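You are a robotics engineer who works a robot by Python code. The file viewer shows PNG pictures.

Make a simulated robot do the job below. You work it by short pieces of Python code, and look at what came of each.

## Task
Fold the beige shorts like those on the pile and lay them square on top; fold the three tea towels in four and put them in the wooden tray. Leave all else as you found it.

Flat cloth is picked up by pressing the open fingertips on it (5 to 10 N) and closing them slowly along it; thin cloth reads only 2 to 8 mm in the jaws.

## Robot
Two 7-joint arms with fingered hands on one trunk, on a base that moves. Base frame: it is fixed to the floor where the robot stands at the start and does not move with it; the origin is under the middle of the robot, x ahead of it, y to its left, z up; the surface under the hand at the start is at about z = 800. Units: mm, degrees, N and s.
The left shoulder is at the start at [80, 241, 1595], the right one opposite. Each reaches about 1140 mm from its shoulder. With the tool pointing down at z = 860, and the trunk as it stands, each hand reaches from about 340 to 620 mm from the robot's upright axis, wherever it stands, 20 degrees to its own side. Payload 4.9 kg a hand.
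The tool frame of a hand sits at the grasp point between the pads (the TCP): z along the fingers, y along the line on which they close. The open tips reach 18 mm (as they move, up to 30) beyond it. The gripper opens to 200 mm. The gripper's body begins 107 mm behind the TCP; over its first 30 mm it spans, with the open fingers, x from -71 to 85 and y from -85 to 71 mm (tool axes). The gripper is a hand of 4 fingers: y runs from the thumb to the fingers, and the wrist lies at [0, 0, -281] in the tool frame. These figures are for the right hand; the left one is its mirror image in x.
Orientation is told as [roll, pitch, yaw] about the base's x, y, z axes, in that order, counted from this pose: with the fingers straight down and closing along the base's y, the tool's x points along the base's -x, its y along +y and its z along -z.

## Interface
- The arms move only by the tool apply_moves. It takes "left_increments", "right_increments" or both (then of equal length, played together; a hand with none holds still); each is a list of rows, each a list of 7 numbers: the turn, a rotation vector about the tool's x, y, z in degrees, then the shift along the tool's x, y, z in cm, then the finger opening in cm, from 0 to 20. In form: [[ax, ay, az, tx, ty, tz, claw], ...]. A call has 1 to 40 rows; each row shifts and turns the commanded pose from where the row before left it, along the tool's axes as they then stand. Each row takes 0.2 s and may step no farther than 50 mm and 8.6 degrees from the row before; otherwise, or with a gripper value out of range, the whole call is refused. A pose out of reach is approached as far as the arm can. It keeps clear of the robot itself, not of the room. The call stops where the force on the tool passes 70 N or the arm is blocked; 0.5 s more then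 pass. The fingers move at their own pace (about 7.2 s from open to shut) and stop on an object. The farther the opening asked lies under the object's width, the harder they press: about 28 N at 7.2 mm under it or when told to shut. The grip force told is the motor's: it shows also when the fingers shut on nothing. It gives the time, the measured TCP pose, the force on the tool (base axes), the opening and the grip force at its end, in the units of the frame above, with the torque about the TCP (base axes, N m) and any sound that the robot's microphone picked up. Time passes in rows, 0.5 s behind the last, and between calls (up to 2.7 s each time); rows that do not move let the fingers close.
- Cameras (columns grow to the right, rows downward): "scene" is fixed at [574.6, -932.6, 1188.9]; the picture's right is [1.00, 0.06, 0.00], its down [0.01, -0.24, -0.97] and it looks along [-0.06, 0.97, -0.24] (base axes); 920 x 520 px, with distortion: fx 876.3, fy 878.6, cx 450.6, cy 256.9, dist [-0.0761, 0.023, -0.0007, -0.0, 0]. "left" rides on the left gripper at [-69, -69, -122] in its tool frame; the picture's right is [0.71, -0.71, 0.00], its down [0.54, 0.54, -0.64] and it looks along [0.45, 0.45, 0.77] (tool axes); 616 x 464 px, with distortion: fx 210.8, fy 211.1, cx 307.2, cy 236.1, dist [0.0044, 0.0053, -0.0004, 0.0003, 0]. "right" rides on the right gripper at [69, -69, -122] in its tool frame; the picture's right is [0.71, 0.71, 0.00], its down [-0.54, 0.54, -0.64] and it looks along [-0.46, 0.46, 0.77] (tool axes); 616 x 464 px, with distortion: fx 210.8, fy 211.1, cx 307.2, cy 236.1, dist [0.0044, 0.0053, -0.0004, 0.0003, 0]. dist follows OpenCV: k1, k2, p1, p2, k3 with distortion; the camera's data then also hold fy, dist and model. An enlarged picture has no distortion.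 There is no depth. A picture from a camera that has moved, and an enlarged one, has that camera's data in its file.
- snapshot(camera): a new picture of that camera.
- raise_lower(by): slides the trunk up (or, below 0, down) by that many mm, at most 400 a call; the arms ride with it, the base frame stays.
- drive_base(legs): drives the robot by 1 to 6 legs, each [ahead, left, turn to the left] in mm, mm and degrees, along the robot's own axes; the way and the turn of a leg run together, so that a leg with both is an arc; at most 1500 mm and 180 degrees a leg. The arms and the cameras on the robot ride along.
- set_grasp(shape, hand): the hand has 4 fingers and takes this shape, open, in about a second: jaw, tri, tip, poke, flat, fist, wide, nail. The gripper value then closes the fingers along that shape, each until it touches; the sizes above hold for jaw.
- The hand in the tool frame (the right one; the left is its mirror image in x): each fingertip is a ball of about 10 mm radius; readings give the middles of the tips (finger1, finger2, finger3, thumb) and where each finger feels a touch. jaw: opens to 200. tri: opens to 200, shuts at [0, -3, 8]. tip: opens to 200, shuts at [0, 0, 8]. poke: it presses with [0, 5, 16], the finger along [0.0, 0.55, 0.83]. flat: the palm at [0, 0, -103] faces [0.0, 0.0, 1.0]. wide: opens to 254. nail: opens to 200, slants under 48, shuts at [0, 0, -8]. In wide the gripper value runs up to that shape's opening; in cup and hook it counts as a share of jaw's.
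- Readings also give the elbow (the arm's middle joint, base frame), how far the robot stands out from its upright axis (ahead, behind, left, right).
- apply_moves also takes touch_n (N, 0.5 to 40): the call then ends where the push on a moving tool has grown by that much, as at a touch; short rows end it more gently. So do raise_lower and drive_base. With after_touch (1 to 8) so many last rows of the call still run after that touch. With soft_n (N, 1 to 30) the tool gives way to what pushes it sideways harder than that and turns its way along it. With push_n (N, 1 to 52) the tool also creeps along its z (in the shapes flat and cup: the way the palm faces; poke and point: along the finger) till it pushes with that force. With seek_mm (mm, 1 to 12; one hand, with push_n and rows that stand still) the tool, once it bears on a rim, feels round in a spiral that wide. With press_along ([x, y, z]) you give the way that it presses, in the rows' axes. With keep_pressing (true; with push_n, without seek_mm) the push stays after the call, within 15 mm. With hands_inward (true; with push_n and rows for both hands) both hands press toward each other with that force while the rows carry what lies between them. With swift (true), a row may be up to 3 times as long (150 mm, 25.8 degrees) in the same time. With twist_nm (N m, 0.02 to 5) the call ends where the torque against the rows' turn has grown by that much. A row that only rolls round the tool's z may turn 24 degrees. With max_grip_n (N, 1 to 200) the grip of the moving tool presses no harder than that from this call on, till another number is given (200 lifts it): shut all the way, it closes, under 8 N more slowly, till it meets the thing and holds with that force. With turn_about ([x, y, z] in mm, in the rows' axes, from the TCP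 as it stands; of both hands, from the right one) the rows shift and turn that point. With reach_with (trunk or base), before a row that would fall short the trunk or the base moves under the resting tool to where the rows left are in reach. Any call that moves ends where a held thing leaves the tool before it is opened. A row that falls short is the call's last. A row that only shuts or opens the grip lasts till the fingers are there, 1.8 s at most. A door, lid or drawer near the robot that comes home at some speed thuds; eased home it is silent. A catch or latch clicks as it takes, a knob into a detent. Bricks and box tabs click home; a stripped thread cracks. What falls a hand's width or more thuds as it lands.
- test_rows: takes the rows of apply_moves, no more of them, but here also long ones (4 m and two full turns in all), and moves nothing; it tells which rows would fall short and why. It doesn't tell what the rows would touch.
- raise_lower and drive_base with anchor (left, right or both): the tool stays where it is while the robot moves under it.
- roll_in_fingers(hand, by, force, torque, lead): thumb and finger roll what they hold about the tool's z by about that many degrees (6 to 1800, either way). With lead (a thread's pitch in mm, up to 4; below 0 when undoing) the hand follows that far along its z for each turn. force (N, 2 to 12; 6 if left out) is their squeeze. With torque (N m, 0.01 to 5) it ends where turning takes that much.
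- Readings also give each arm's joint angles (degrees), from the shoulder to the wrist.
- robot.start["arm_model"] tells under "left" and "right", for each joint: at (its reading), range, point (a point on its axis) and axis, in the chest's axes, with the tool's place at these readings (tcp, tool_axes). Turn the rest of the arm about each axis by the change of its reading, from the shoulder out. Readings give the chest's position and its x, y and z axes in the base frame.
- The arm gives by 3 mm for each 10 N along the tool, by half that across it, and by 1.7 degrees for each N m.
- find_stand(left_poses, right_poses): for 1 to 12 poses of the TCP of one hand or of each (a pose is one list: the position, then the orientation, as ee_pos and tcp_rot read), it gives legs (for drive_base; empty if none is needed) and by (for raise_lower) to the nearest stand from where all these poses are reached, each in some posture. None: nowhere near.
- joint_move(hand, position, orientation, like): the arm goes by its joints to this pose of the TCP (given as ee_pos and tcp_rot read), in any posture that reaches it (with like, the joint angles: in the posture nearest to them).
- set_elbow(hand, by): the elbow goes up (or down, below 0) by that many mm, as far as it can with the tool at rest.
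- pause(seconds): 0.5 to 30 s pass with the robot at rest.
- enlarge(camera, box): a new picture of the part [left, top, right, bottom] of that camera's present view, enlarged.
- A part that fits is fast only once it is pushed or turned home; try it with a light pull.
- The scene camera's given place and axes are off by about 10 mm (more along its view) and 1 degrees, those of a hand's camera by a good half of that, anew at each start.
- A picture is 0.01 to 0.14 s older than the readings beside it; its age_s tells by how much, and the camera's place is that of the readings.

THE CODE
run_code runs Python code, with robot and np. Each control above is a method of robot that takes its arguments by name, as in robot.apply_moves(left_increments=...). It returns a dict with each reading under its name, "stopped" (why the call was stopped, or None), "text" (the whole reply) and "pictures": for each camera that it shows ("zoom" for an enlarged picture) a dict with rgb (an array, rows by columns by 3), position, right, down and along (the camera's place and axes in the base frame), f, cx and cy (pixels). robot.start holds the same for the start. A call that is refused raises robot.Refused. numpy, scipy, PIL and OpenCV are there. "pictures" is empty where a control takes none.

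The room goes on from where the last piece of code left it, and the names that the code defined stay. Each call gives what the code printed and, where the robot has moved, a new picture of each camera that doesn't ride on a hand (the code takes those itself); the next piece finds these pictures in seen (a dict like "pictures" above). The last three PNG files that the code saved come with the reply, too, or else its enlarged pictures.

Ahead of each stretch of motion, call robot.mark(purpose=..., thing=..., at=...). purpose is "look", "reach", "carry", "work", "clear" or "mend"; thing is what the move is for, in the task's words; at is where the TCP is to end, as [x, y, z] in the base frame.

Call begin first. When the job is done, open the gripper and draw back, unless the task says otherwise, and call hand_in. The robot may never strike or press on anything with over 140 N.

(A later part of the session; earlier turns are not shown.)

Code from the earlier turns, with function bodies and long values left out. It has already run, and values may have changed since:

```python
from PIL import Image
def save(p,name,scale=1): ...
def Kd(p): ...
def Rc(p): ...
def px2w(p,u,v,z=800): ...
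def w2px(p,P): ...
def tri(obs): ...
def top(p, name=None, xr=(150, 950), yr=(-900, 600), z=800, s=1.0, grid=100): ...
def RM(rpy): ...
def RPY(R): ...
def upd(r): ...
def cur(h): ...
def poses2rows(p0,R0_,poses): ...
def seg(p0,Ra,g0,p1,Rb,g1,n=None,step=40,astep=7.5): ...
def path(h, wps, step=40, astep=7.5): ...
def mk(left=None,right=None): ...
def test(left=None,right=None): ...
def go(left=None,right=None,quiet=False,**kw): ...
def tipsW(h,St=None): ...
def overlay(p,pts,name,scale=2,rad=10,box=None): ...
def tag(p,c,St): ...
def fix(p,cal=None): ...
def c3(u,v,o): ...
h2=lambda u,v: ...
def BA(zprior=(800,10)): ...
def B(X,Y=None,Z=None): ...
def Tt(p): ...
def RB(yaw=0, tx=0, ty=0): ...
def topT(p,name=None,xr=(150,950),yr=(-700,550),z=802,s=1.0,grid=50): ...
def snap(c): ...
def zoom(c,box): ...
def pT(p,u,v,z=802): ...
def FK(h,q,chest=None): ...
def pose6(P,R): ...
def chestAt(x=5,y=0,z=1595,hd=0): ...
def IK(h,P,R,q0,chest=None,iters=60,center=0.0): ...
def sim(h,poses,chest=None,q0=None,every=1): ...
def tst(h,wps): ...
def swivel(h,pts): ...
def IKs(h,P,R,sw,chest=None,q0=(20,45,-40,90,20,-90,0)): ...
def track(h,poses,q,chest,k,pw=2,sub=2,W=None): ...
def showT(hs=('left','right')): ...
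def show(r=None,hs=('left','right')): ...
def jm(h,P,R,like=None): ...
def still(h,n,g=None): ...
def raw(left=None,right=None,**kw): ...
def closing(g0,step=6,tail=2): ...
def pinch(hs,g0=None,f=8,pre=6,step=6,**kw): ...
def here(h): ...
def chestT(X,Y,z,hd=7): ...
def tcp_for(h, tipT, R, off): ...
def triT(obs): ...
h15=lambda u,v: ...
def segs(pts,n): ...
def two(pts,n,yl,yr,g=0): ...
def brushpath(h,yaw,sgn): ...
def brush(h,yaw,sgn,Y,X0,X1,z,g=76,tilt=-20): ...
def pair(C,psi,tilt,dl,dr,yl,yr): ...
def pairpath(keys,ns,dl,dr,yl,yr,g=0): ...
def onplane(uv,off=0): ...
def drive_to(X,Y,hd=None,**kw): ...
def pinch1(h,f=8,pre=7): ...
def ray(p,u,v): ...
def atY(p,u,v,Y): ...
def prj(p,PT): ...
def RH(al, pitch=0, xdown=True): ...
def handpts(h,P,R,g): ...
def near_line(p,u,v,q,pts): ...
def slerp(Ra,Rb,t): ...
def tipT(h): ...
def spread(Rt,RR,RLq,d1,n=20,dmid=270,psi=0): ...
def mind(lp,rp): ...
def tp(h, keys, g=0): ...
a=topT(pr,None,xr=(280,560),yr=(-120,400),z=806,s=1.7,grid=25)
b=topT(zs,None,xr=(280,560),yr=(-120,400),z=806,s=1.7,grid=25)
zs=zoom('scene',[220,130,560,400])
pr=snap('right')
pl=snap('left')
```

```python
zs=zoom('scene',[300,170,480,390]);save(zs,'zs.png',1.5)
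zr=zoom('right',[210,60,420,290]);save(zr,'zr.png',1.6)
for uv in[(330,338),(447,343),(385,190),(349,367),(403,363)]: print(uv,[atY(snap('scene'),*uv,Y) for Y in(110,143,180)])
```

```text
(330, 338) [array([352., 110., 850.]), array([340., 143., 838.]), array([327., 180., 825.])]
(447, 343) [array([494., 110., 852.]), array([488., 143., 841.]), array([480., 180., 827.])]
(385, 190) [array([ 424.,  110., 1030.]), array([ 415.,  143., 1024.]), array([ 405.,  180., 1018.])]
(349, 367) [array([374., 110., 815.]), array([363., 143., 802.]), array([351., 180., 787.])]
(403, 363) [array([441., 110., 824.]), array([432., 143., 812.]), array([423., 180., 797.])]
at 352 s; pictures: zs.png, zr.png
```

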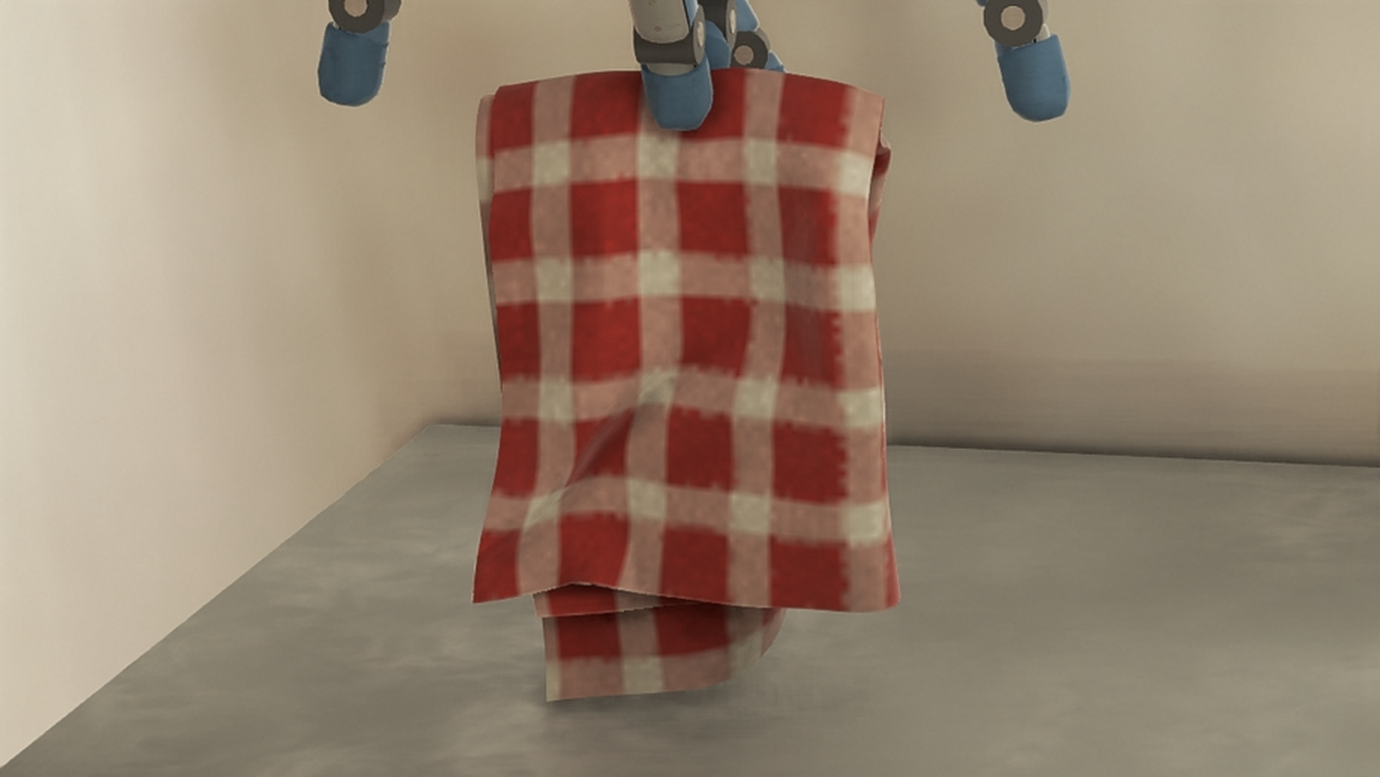

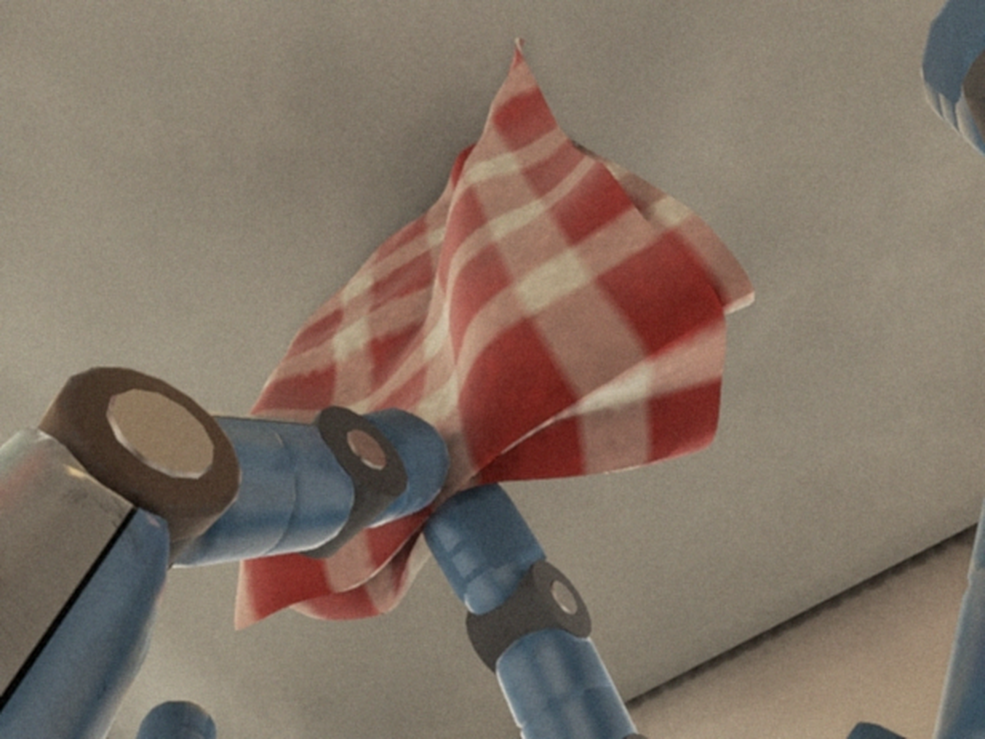

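```python
rp=path('right',[(B(440,110,1075),RB(-15,5),0,3),(B(560,-100,1110),RB(-90,20),0,12)])
sim('right',rp,every=5)
r=test(right=rp)
if 'every row' in r['text']:
    robot.mark(purpose='carry',thing='red tea towel',at=list(B(560,-100,1110)))
    go(right=rp,quiet=True);showT(['right'])
zs=zoom('scene',[380,80,680,380]);save(zs,'zs.png',1.3)
pr=snap('right');save(pr,'r.png',1.5)
```

```text
right [ 427.  131. 1043.] err 0 0 q [-10.  44. -88.  91.  42. -91.   1.] elbT [ 376. -282. 1341.]
right [ 470.   57. 1084.] err 0 0 q [  5.  38. -89. 104.  31. -98.  24.] elbT [ 342. -355. 1312.]
right [ 520.  -30. 1098.] err 0 0 q [ 22.  31. -92. 111.  19. -99.  40.] elbT [ 278. -410. 1280.]
right [ 560. -100. 1110.] err 0 0 q [ 34.  26. -92. 114.  11. -99.  52.] elbT [ 230. -424. 1261.]
every row is in reach
right fingertips at the last pose, as now bent (base frame): [[560.0, -54.0, 1104.0], [552.0, -169.0, 1105.0], [532.0, -283.0, 1103.0], [533.0, -167.0, 1098.0]]
t 355.9 stopped: None baseT [ 38.6 -66.6] -11.6 chest z 1663.7
  right [ 560.  -100.5 1110.4] [ 20.    0.3 -90. ] F [-2.3, 1.9, -0.7] w 3.4 gf 27.9 elb [ 230. -425. 1259.] q [  34.   25.  -92.  115.   10. -100.   53.]
at 356 s; pictures: scene, zs.png, r.png
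```

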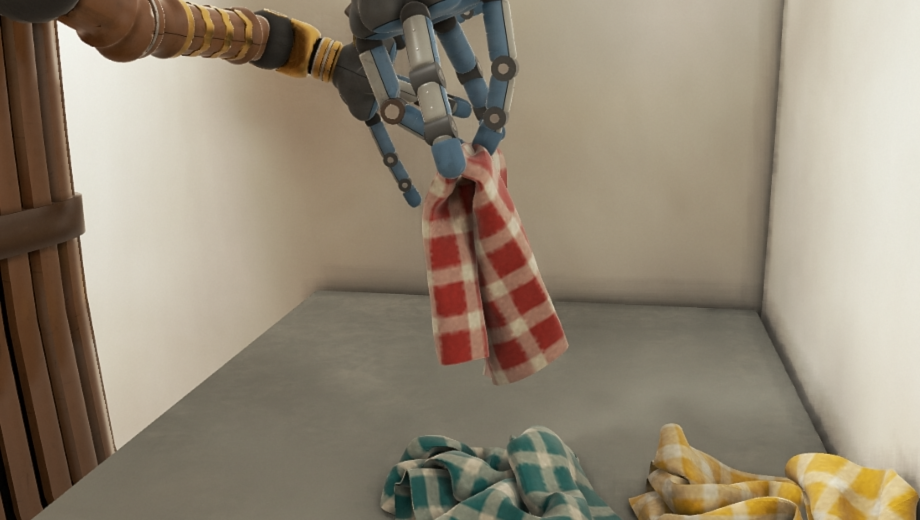

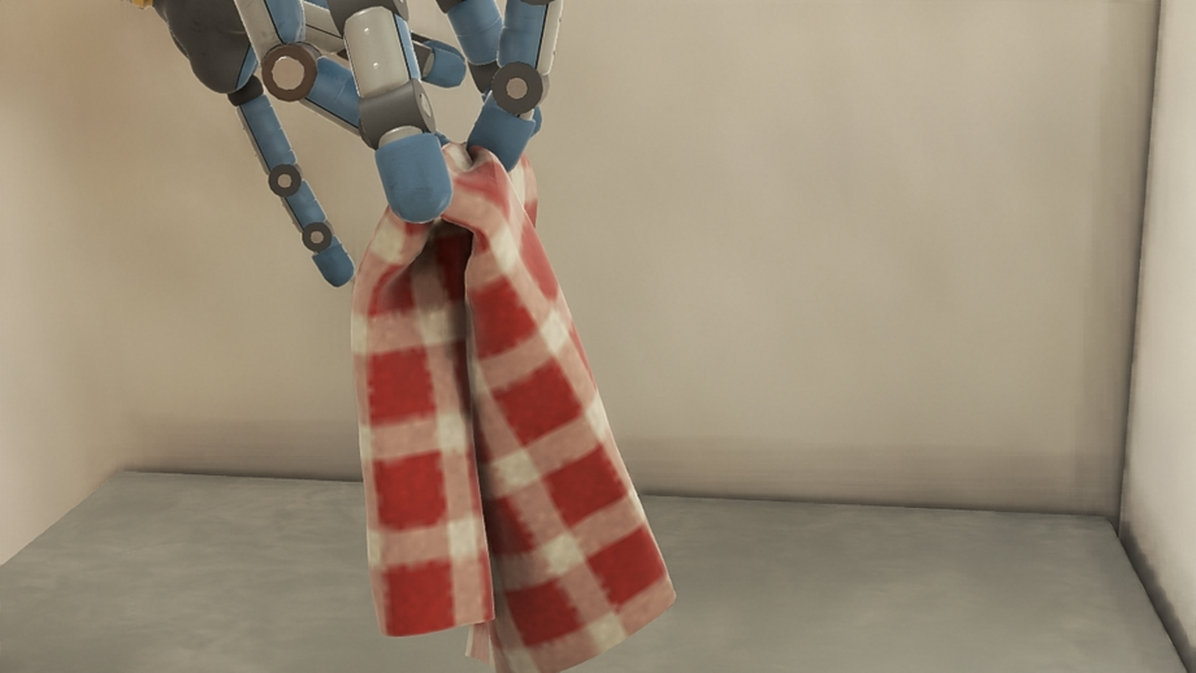

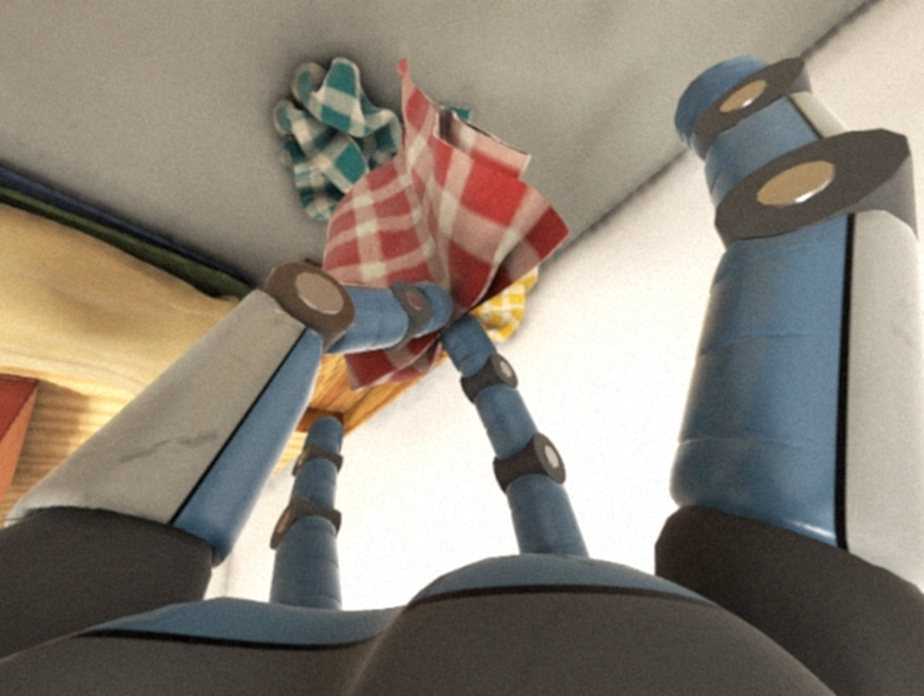

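```python
rp=path('right',[(B(690,-400,1125),RB(-90,22),0,10),(B(738,-555,1110),RB(-90,22),0,6)])
fut=rp+seg(rp[-1][0],rp[-1][1],0,B(785,-555,1020),RB(-90,25),0,n=4)
fut=fut+seg(fut[-1][0],fut[-1][1],0,B(633,-555,892),RB(-90,12),0,n=6)
sim('right',fut,every=3)
r=test(right=fut)
```

```text
right [ 573. -130. 1112.] err 0 0 q [ 38.  26. -93. 115.  12. -98.  50.] elbT [ 224. -442. 1263.]
right [ 612. -220. 1116.] err 0 0 q [ 48.  30. -93. 114.  18. -94.  42.] elbT [ 213. -489. 1277.]
right [ 651. -310. 1121.] err 0 0 q [ 54.  34. -90. 110.  24. -89.  35.] elbT [ 207. -530. 1295.]
right [ 690. -400. 1125.] err 0 0 q [ 56.  39. -86. 104.  30. -84.  27.] elbT [ 210. -565. 1319.]
right [ 714. -477. 1117.] err 0 0 q [ 58.  42. -83.  96.  35. -79.  20.] elbT [ 211. -588. 1337.]
right [ 738. -555. 1110.] err 0 0 q [ 57.  46. -79.  87.  41. -74.  12.] elbT [ 221. -607. 1359.]
right [ 773. -555. 1042.] err 0 0 q [ 51.  44. -78.  74.  40. -63.   9.] elbT [ 247. -583. 1351.]
right [ 734. -555.  977.] err 0 0 q [ 53.  41. -81.  71.  39. -61.   7.] elbT [ 231. -570. 1332.]
right [ 658. -555.  913.] err 0 0 q [ 59.  37. -86.  71.  37. -63.   5.] elbT [ 193. -559. 1308.]
right [ 633. -555.  892.] err 0 0 q [ 61.  36. -88.  70.  36. -64.   4.] elbT [ 182. -555. 1302.]
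every row is in reach
right fingertips at the last pose, as now bent (base frame): [[577.0, -514.0, 887.0], [568.0, -629.0, 888.0], [549.0, -743.0, 888.0], [549.0, -627.0, 884.0]]
at 358 s; pictures: scene
```

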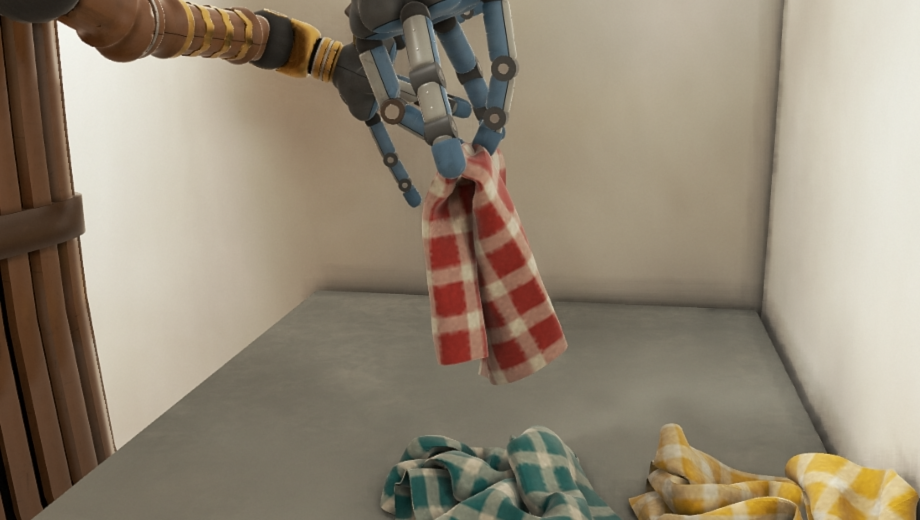

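```python
robot.mark(purpose='carry',thing='red tea towel',at=list(B(738,-555,1110)))
go(right=rp,quiet=True);showT(['right'])
pr=snap('right');save(pr,'r.png',1.5)
a=topT(pr,None,xr=(200,920),yr=(-750,-200),z=870,s=1.0,grid=50)
b=topT(pr,None,xr=(200,920),yr=(-750,-200),z=810,s=1.0,grid=50)
Image.fromarray(np.hstack([a,b])).save('t.png')
```

```text
t 362.7 stopped: None baseT [ 38.5 -66.6] -11.6 chest z 1663.3
  right [ 738.7 -554.1 1111. ] [ 21.9  -0.1 -90.1] F [-1.3, 0.7, 0.5] w 3.4 gf 27.5 elb [ 220. -611. 1358.] q [ 58.  46. -80.  88.  40. -75.  13.]
at 363 s; pictures: scene, r.png, t.png
```

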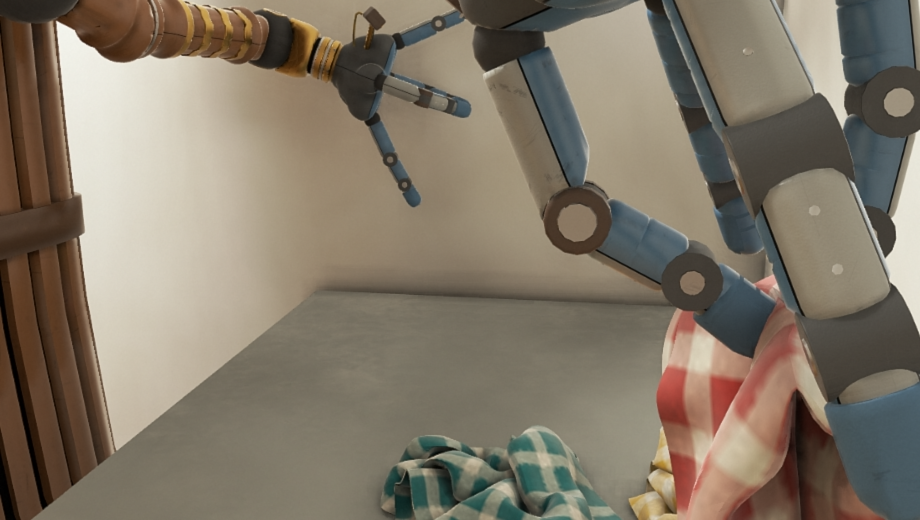

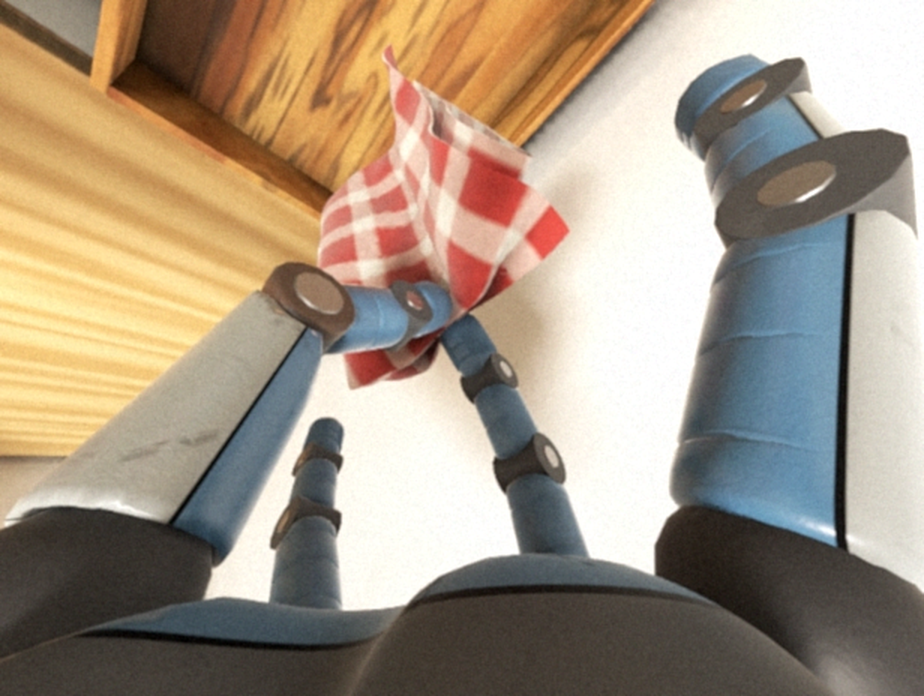

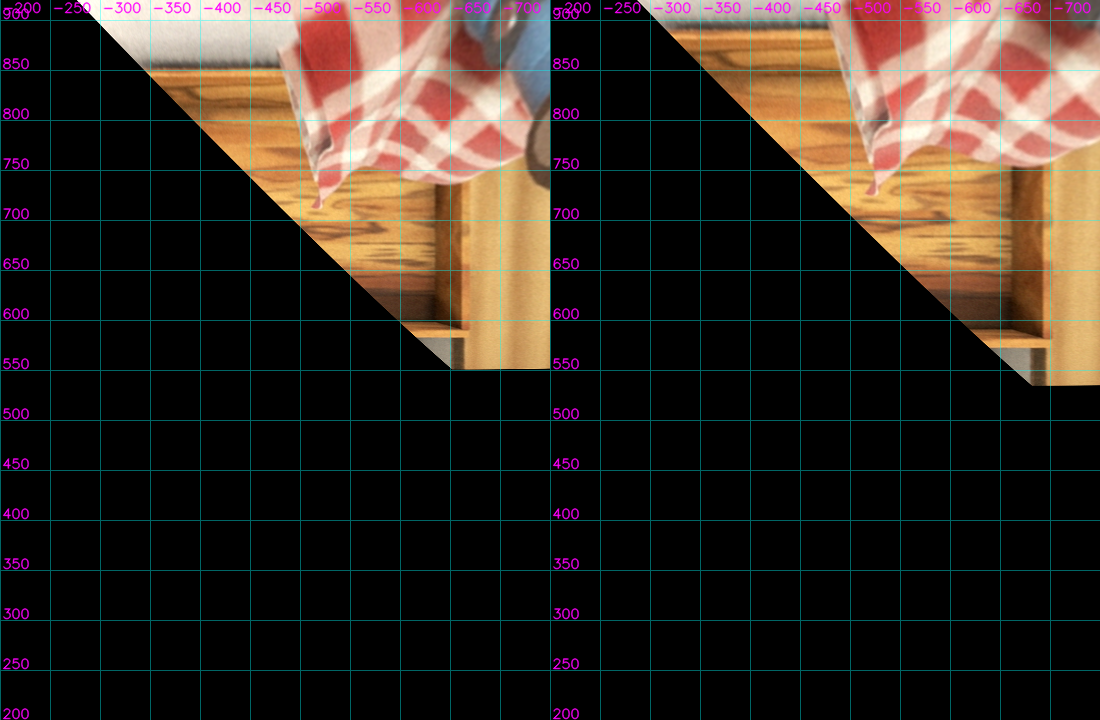

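```python
rp=path('right',[(B(742,-557,1045),RB(-90,20),0,3),(B(785,-557,1018),RB(-90,18),0,3),(B(783,-557,994),RB(-90,18),0,2),(B(715,-557,945),RB(-90,20),0,5),(B(660,-557,910),RB(-90,16),0,4)])
robot.mark(purpose='carry',thing='red tea towel',at=list(B(632,-557,892)))
go(right=rp,quiet=True);showT(['right'])
pr=snap('right');save(pr,'r.png',1.5)
b=topT(pr,'t.png',xr=(560,900),yr=(-700,-400),z=815,s=2,grid=50)
```

```text
t 366.7 stopped: None baseT [ 38.5 -66.6] -11.6 chest z 1663.4
  right [ 659.6 -557.7  910.5] [ 16.2  -0.1 -90. ] F [-0.4, 0.2, 1.2] w 3.4 gf 28.0 elb [ 181. -559. 1302.] q [ 62.  36. -87.  73.  35. -62.   5.]
at 367 s; pictures: scene, r.png, t.png
```

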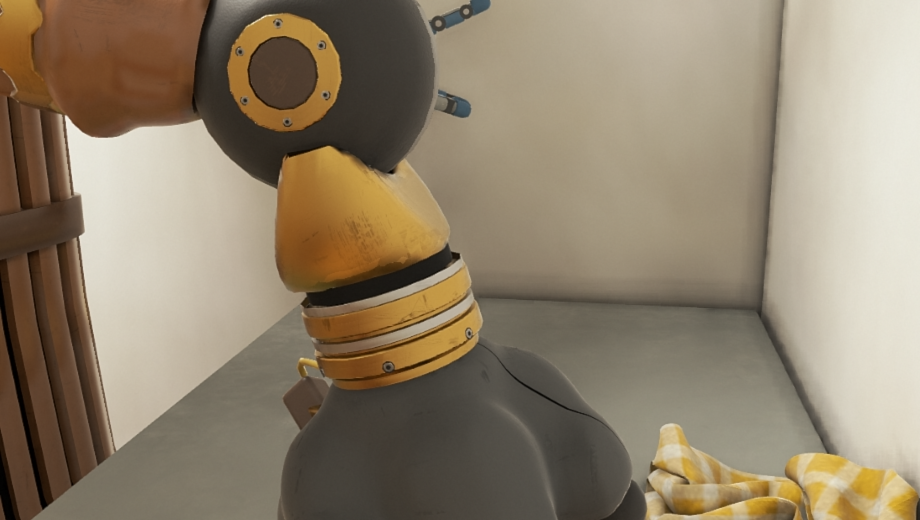

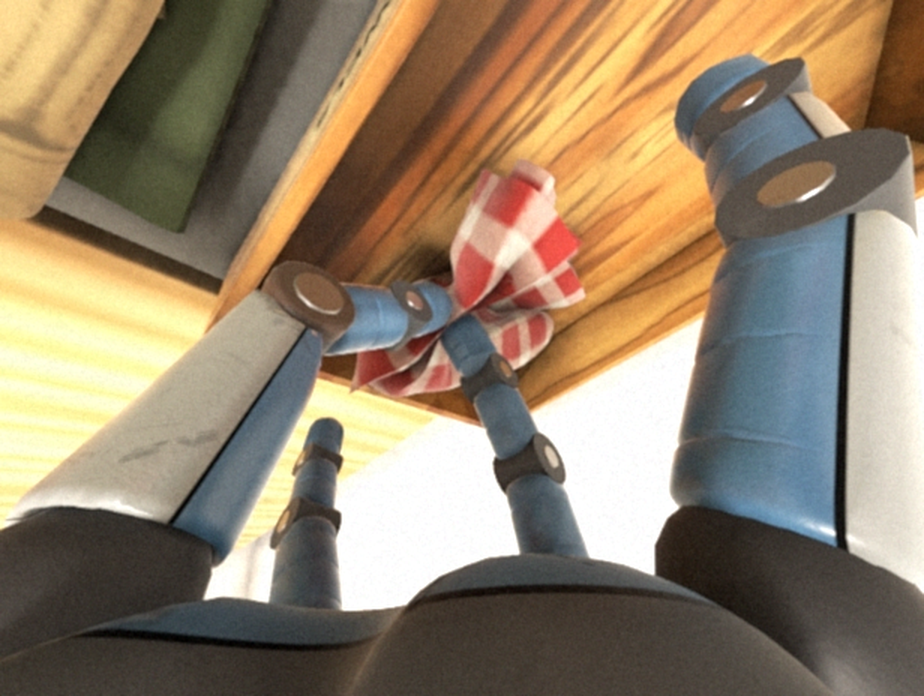

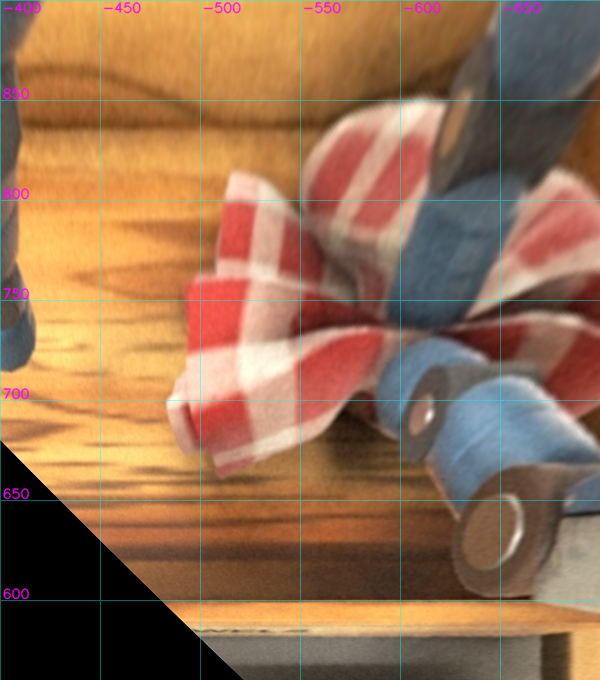

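```python
zr=zoom('right',[220,90,420,290]);save(zr,'zr.png',1.8)
pl=snap('left');save(pl,'l.png',1)
```

```text
at 367 s; pictures: zr.png, l.png
```

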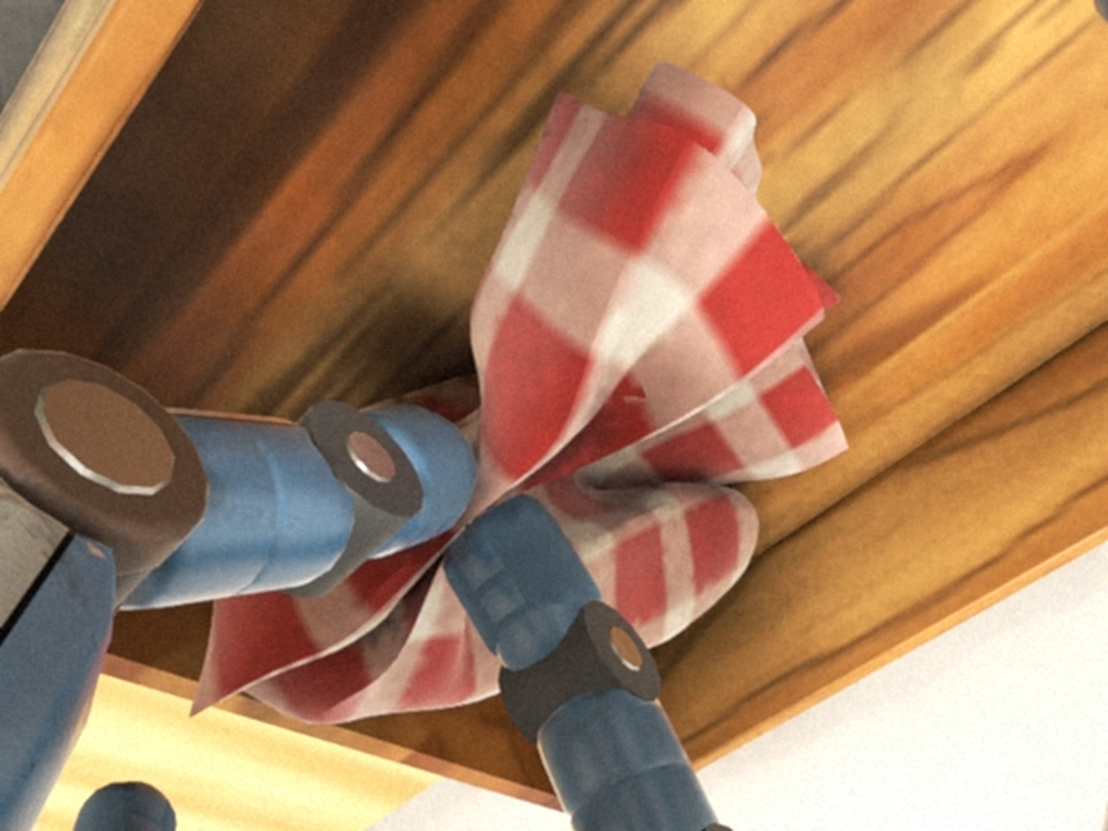

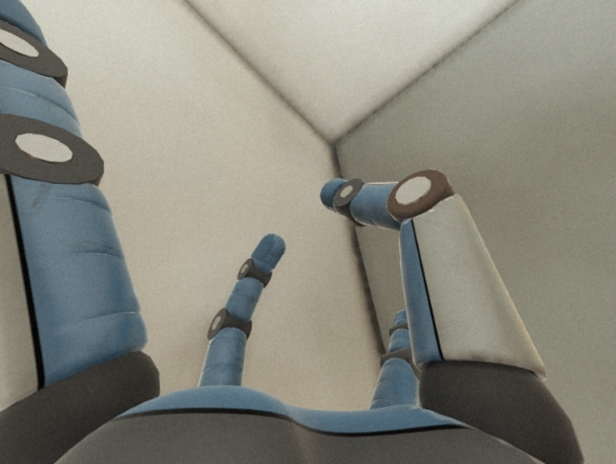

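```python
rp=path('right',[(B(622,-555,897),RB(-90,10),0,4)])
go(right=rp,quiet=True);showT(['right'])
zr=zoom('right',[220,90,420,290]);save(zr,'zr.png',1.8)
b=topT(zr,'t.png',xr=(560,900),yr=(-700,-400),z=815,s=2,grid=50)
```

```text
t 368.3 stopped: None baseT [ 38.5 -66.6] -11.6 chest z 1663.4
  right [ 622.5 -554.8  896.4] [  9.9   0.1 -89.9] F [-0.3, 0.7, 1.8] w 3.4 gf 28.0 elb [ 176. -558. 1299.] q [ 63.  35. -88.  73.  36. -67.   4.]
at 368 s; pictures: scene, zr.png, t.png
```

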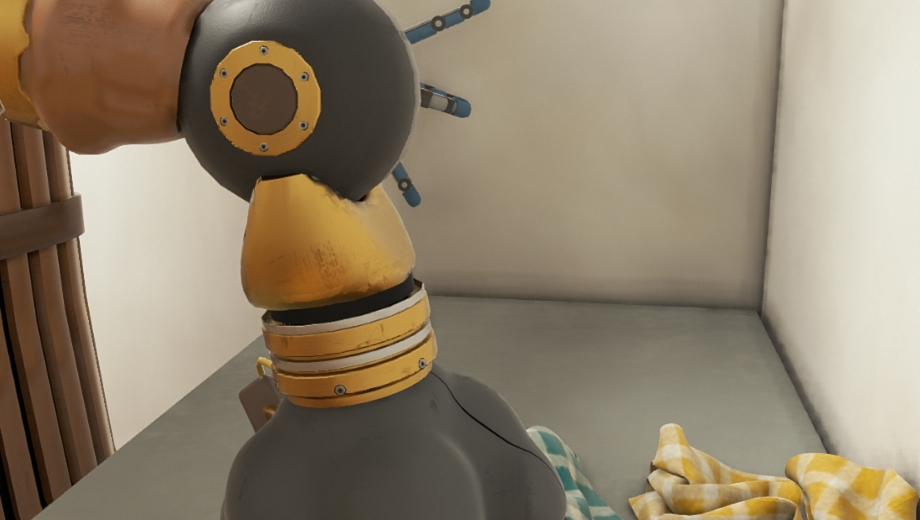

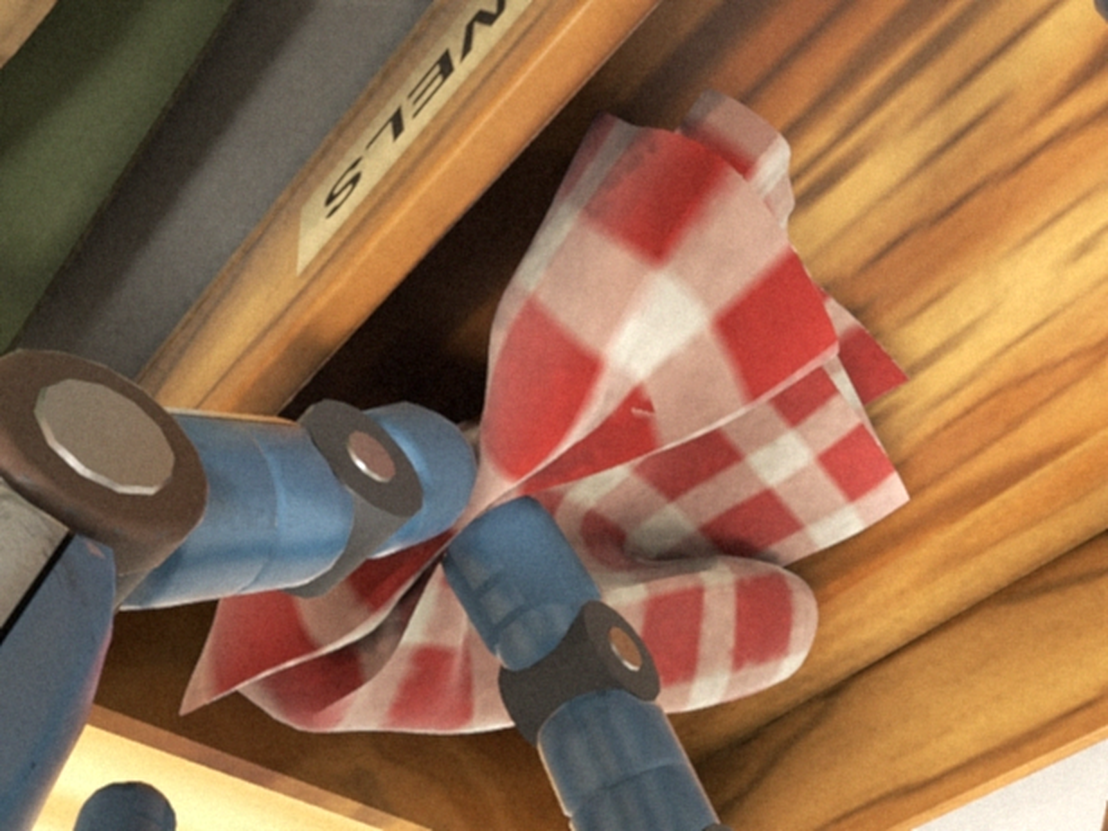

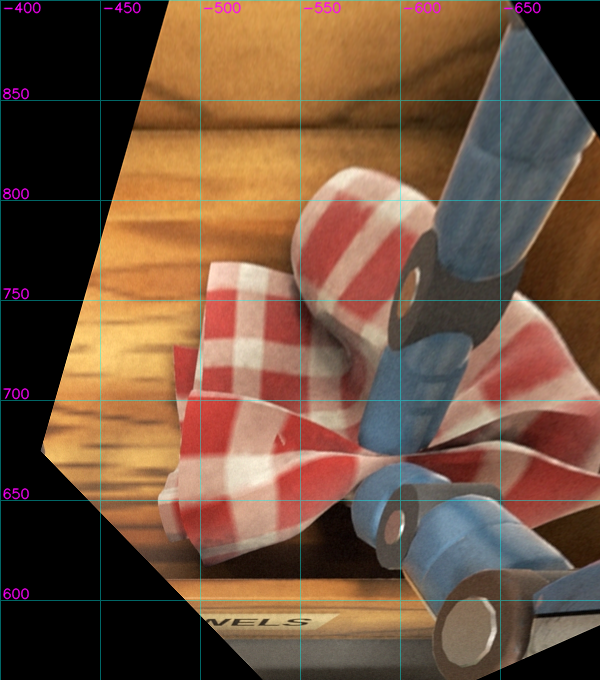

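```python
rp=tp('right',[([652,-557,887],RB(-90,36),5,0),([652,-557,887],RB(-90,36),1,22),([645,-557,900],RB(-90,36),2,30),([615,-550,960],RB(-90,30),3,36),([660,-520,1040],RB(-90,0),5,44)])
robot.mark(purpose='clear',thing='red tea towel',at=list(rp[-1][0]))
go(right=rp,quiet=True);showT(['right'])
pr=snap('right');save(pr,'r.png',1.5)
b=topT(pr,'t.png',xr=(560,900),yr=(-700,-400),z=820,s=2.5,grid=50)
```

```text
t 373.2 stopped: None baseT [ 38.5 -66.6] -11.6 chest z 1664.0
  right [ 660.6 -520.8 1051.5] [  0.1   0.  -90.1] F [-0.4, -0.7, 1.0] w 44.5 gf 0.0 elb [ 247. -582. 1348.] q [ 51.  44. -78.  82.  43. -92.  13.]
at 373 s; pictures: scene, r.png, t.png
```

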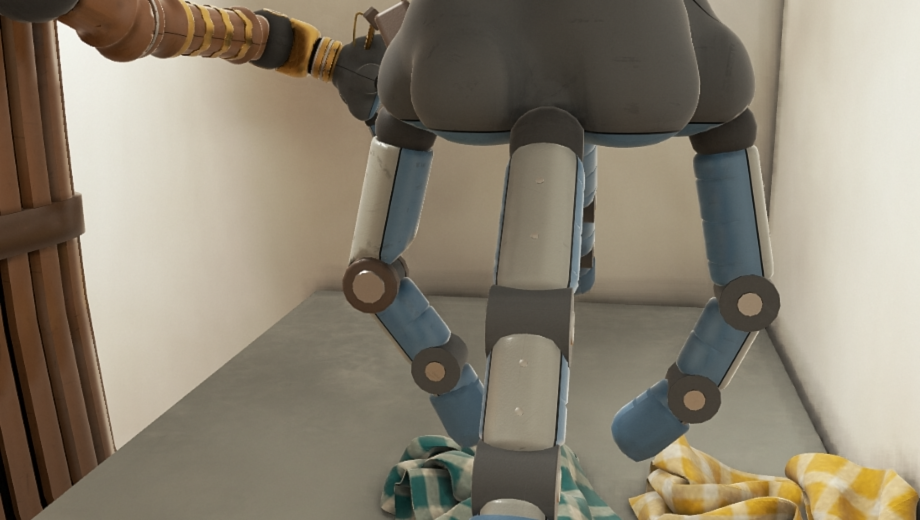

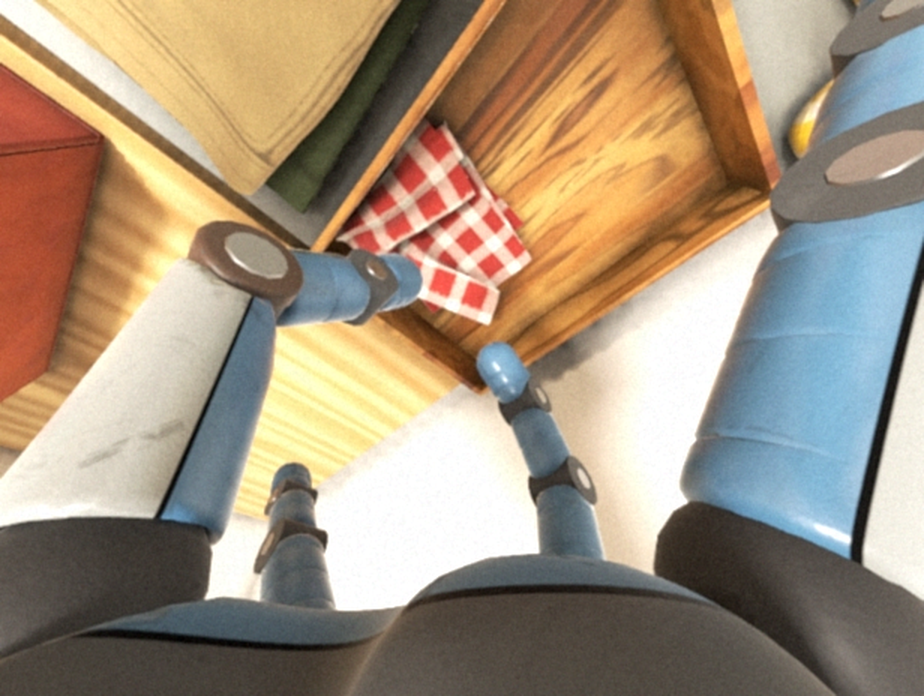

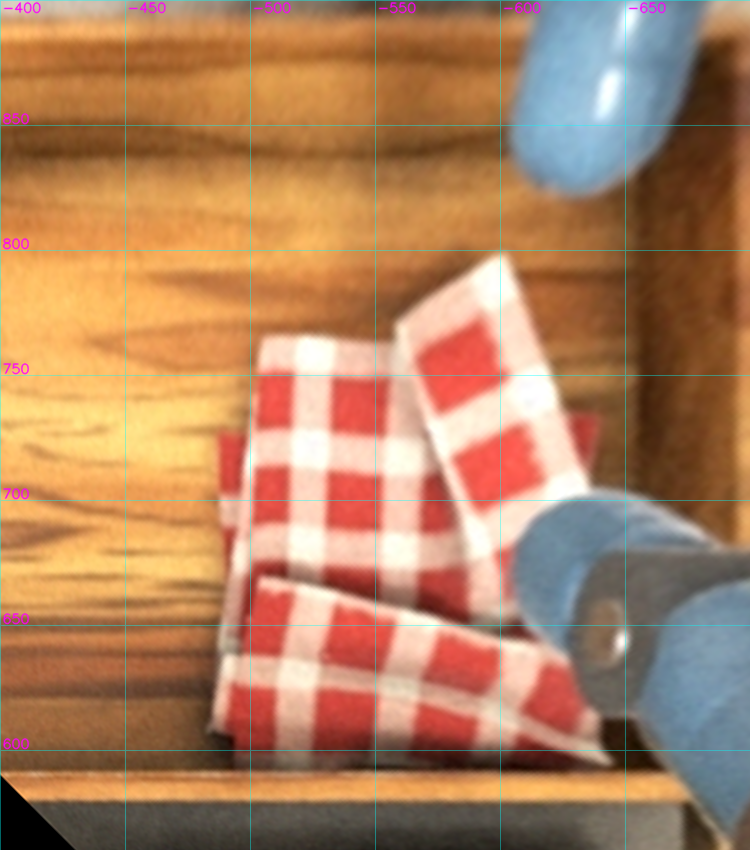

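```python
zr=zoom('right',[215,70,375,230]);save(zr,'zr.png',1.8)
zrA=zr
print(Tt(fix(zr)['position']).round())
```

```text
[ 601. -456. 1169.]
at 373 s; pictures: zr.png
```

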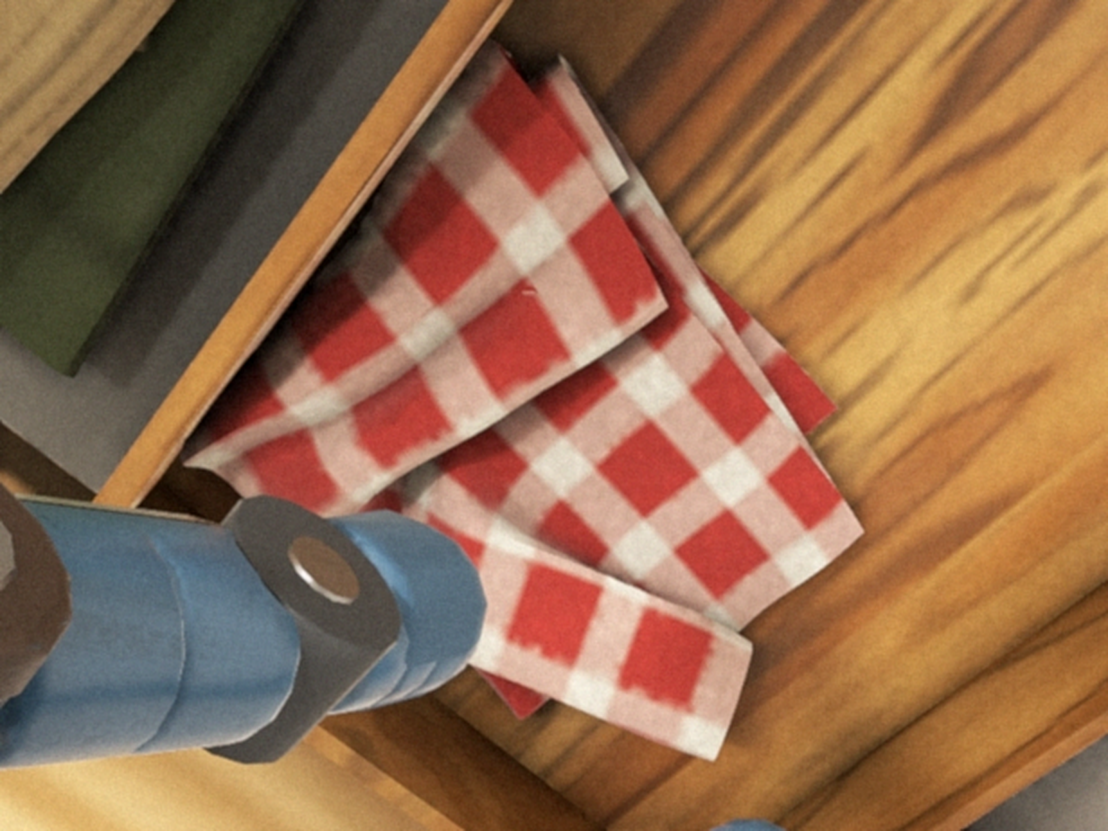

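```python
robot.mark(purpose='mend',thing='red tea towel in the tray',at=list(B(745,-580,830)))
go(right=path('right',[(B(740,-570,945),RB(-125,0),50,7)]),quiet=True);showT(['right'])
zr=zoom('right',[180,60,440,300]);save(zr,'zr.png',1.8)
b=topT(zr,'t.png',xr=(560,900),yr=(-700,-400),z=820,s=2.5,grid=50)
```

```text
t 375.2 stopped: None baseT [ 38.6 -66.6] -11.6 chest z 1663.8
  right [ 740.  -569.5  945.9] [   0.2   -0.1 -125. ] F [0.7, 1.8, -0.2] w 50.2 gf 0.2 elb [ 352. -516. 1379.] q [ 29.  48. -64.  41.  44. -73.  32.]
at 375 s; pictures: scene, zr.png, t.png
```

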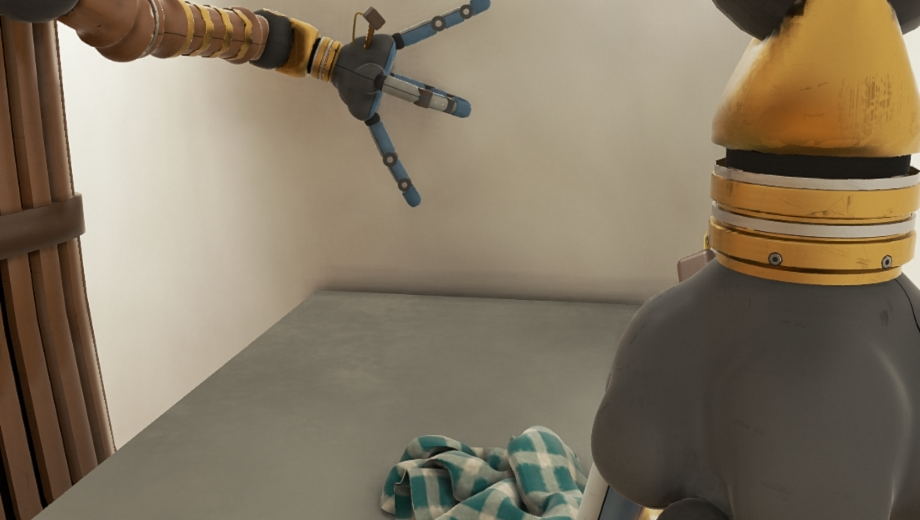

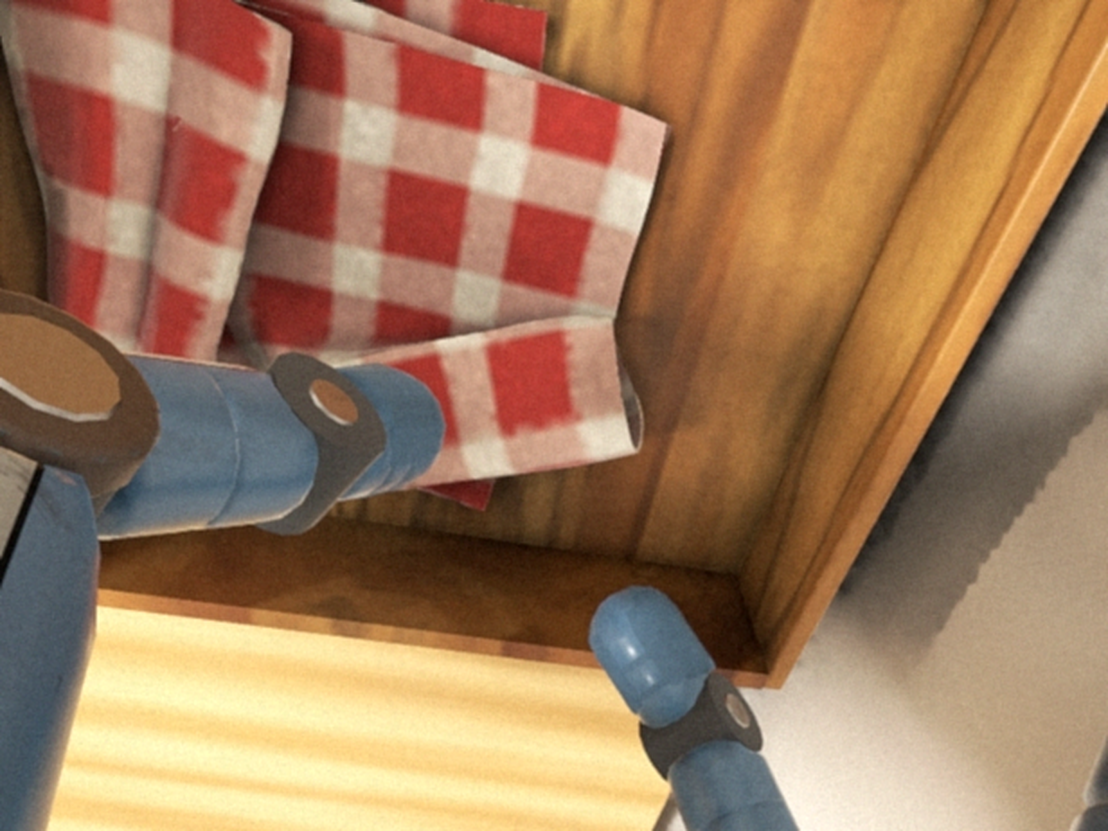

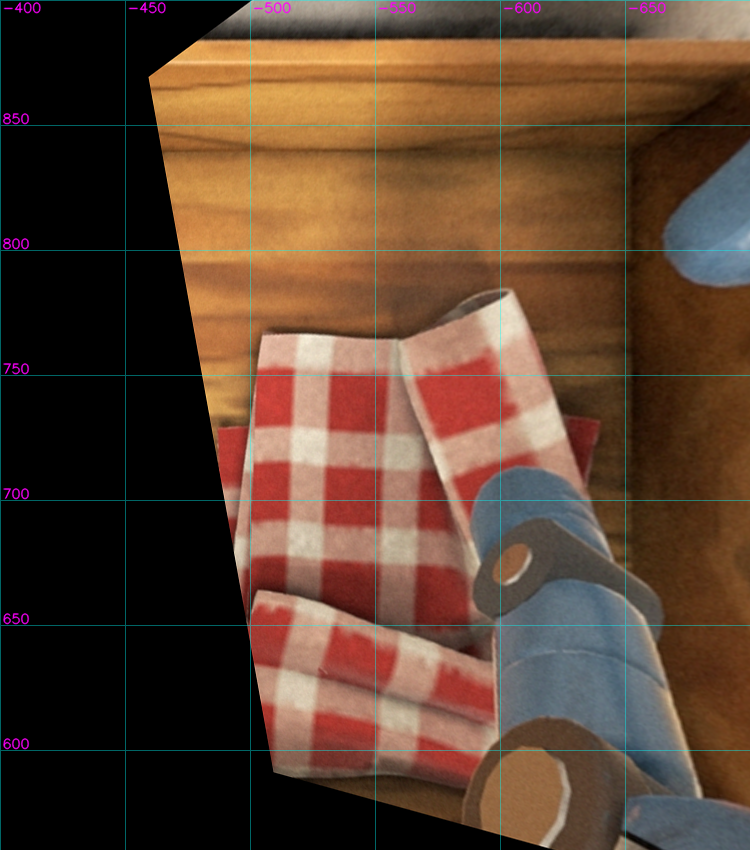

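```python
for n,a,b in[('outer',(715,760),(637,452)),('inner',(752,645),(612,320)),('C',(862,532),(668,125)),('Zfold',(665,305),(290,35)),('botR',(522,718),(485,512)),('botL',(836,410),(546,12))]:
    print(n,triT([(zrA,a[0]/1.8,a[1]/1.8),(zr,b[0]/1.8,b[1]/1.8)]))
def fingers(g,squeeze=False):
    # rough finger centre lines in the tool frame, radius about 13
    pts=[]
    for s in(1,-1):
        t=np.array([0,s*(g/2+10),8.]);j=np.array([0,s*(57+0.42*g),-42.]);b=np.array([0,s*55,-100.])
        pts+= [t+(j-t)*k for k in np.linspace(0,1,6)]+[j+(b-j)*k for k in(0.33,0.66,1)]
        if squeeze: t=np.array([s*129,0,-1.]);j=np.array([s*98,0,-55.])
        else: t=np.array([s*146,0,-12.]);j=np.array([s*103,0,-57.])
        b=np.array([s*55,0,-100.])
        pts+= [t+(j-t)*k for k in np.linspace(0,1,6)]+[j+(b-j)*k for k in(0.33,0.66,1)]
    return np.array(pts)
BOX={'near':([584,-668,800],[593,-308,870]),'far':([843,-668,800],[852,-308,870]),'right':([584,-668,800],[852,-658,870]),'left':([584,-318,800],[852,-308,870]),'pile':([250,-645,800],[560,-365,855]),'back':([898,-900,700],[1000,500,2000]),'lwall':([-500,487,0],[1000,600,2000])}
def clear(P,R,g,squeeze=False):
    W=Tt(np.array(P)+fingers(g,squeeze)@R.T);out={}
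    for k,(a,b) in BOX.items():
        d=np.linalg.norm(np.maximum(0,np.maximum(np.array(a)-W,W-np.array(b))),axis=1).min()-12
        if d<40: out[k]=round(d)
    return out
for yw in(-125,-135,-145):
    for C in([752,-588,832],[745,-590,832]):
        print(yw,C,clear(B(C),RB(yw),56),clear(B(C),RB(yw),0,True))
sim('right',path('right',[(B(750,-588,830),RB(-135),50,2)]))
```

```text
outer (array([ 774., -582.,  865.]), array([0., 0.]))
inner (array([ 760., -552.,  843.]), array([0.4, 0.4]))
C (array([ 767., -506.,  816.]), array([0.3, 0.3]))
Zfold (array([ 667., -503.,  832.]), array([0.2, 0.2]))
botR (array([ 732., -636.,  826.]), array([0.4, 0.4]))
botL (array([ 729., -487.,  818.]), array([0.3, 0.3]))
-125 [752, -588, 832] {'far': -5, 'right': 3} {'far': 5, 'right': -4}
-125 [745, -590, 832] {'far': 2, 'right': 5} {'far': 12, 'right': -2}
-135 [752, -588, 832] {'far': -12, 'right': -7, 'back': 31} {'far': -12, 'right': -12}
-135 [745, -590, 832] {'far': -12, 'right': -5, 'back': 38} {'far': -5, 'right': -12}
-145 [752, -588, 832] {'near': 28, 'far': -11, 'right': -12, 'back': 14} {'far': -12, 'right': -12, 'back': 28}
-145 [745, -590, 832] {'near': 21, 'far': -12, 'right': -12, 'back': 21} {'near': 34, 'far': -12, 'right': -12, 'back': 35}
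right [ 745. -579.  888.] err 12 1 q [ 13.  53. -61.   9.  55. -57.  24.] elbT [ 418. -443. 1413.]
right [ 750. -588.  830.] err 44 4 q [ 14.  50. -66.   9.  59. -50.  30.] elbT [ 403. -436. 1390.]
at 375 s; pictures: none, as the robot has not moved
```

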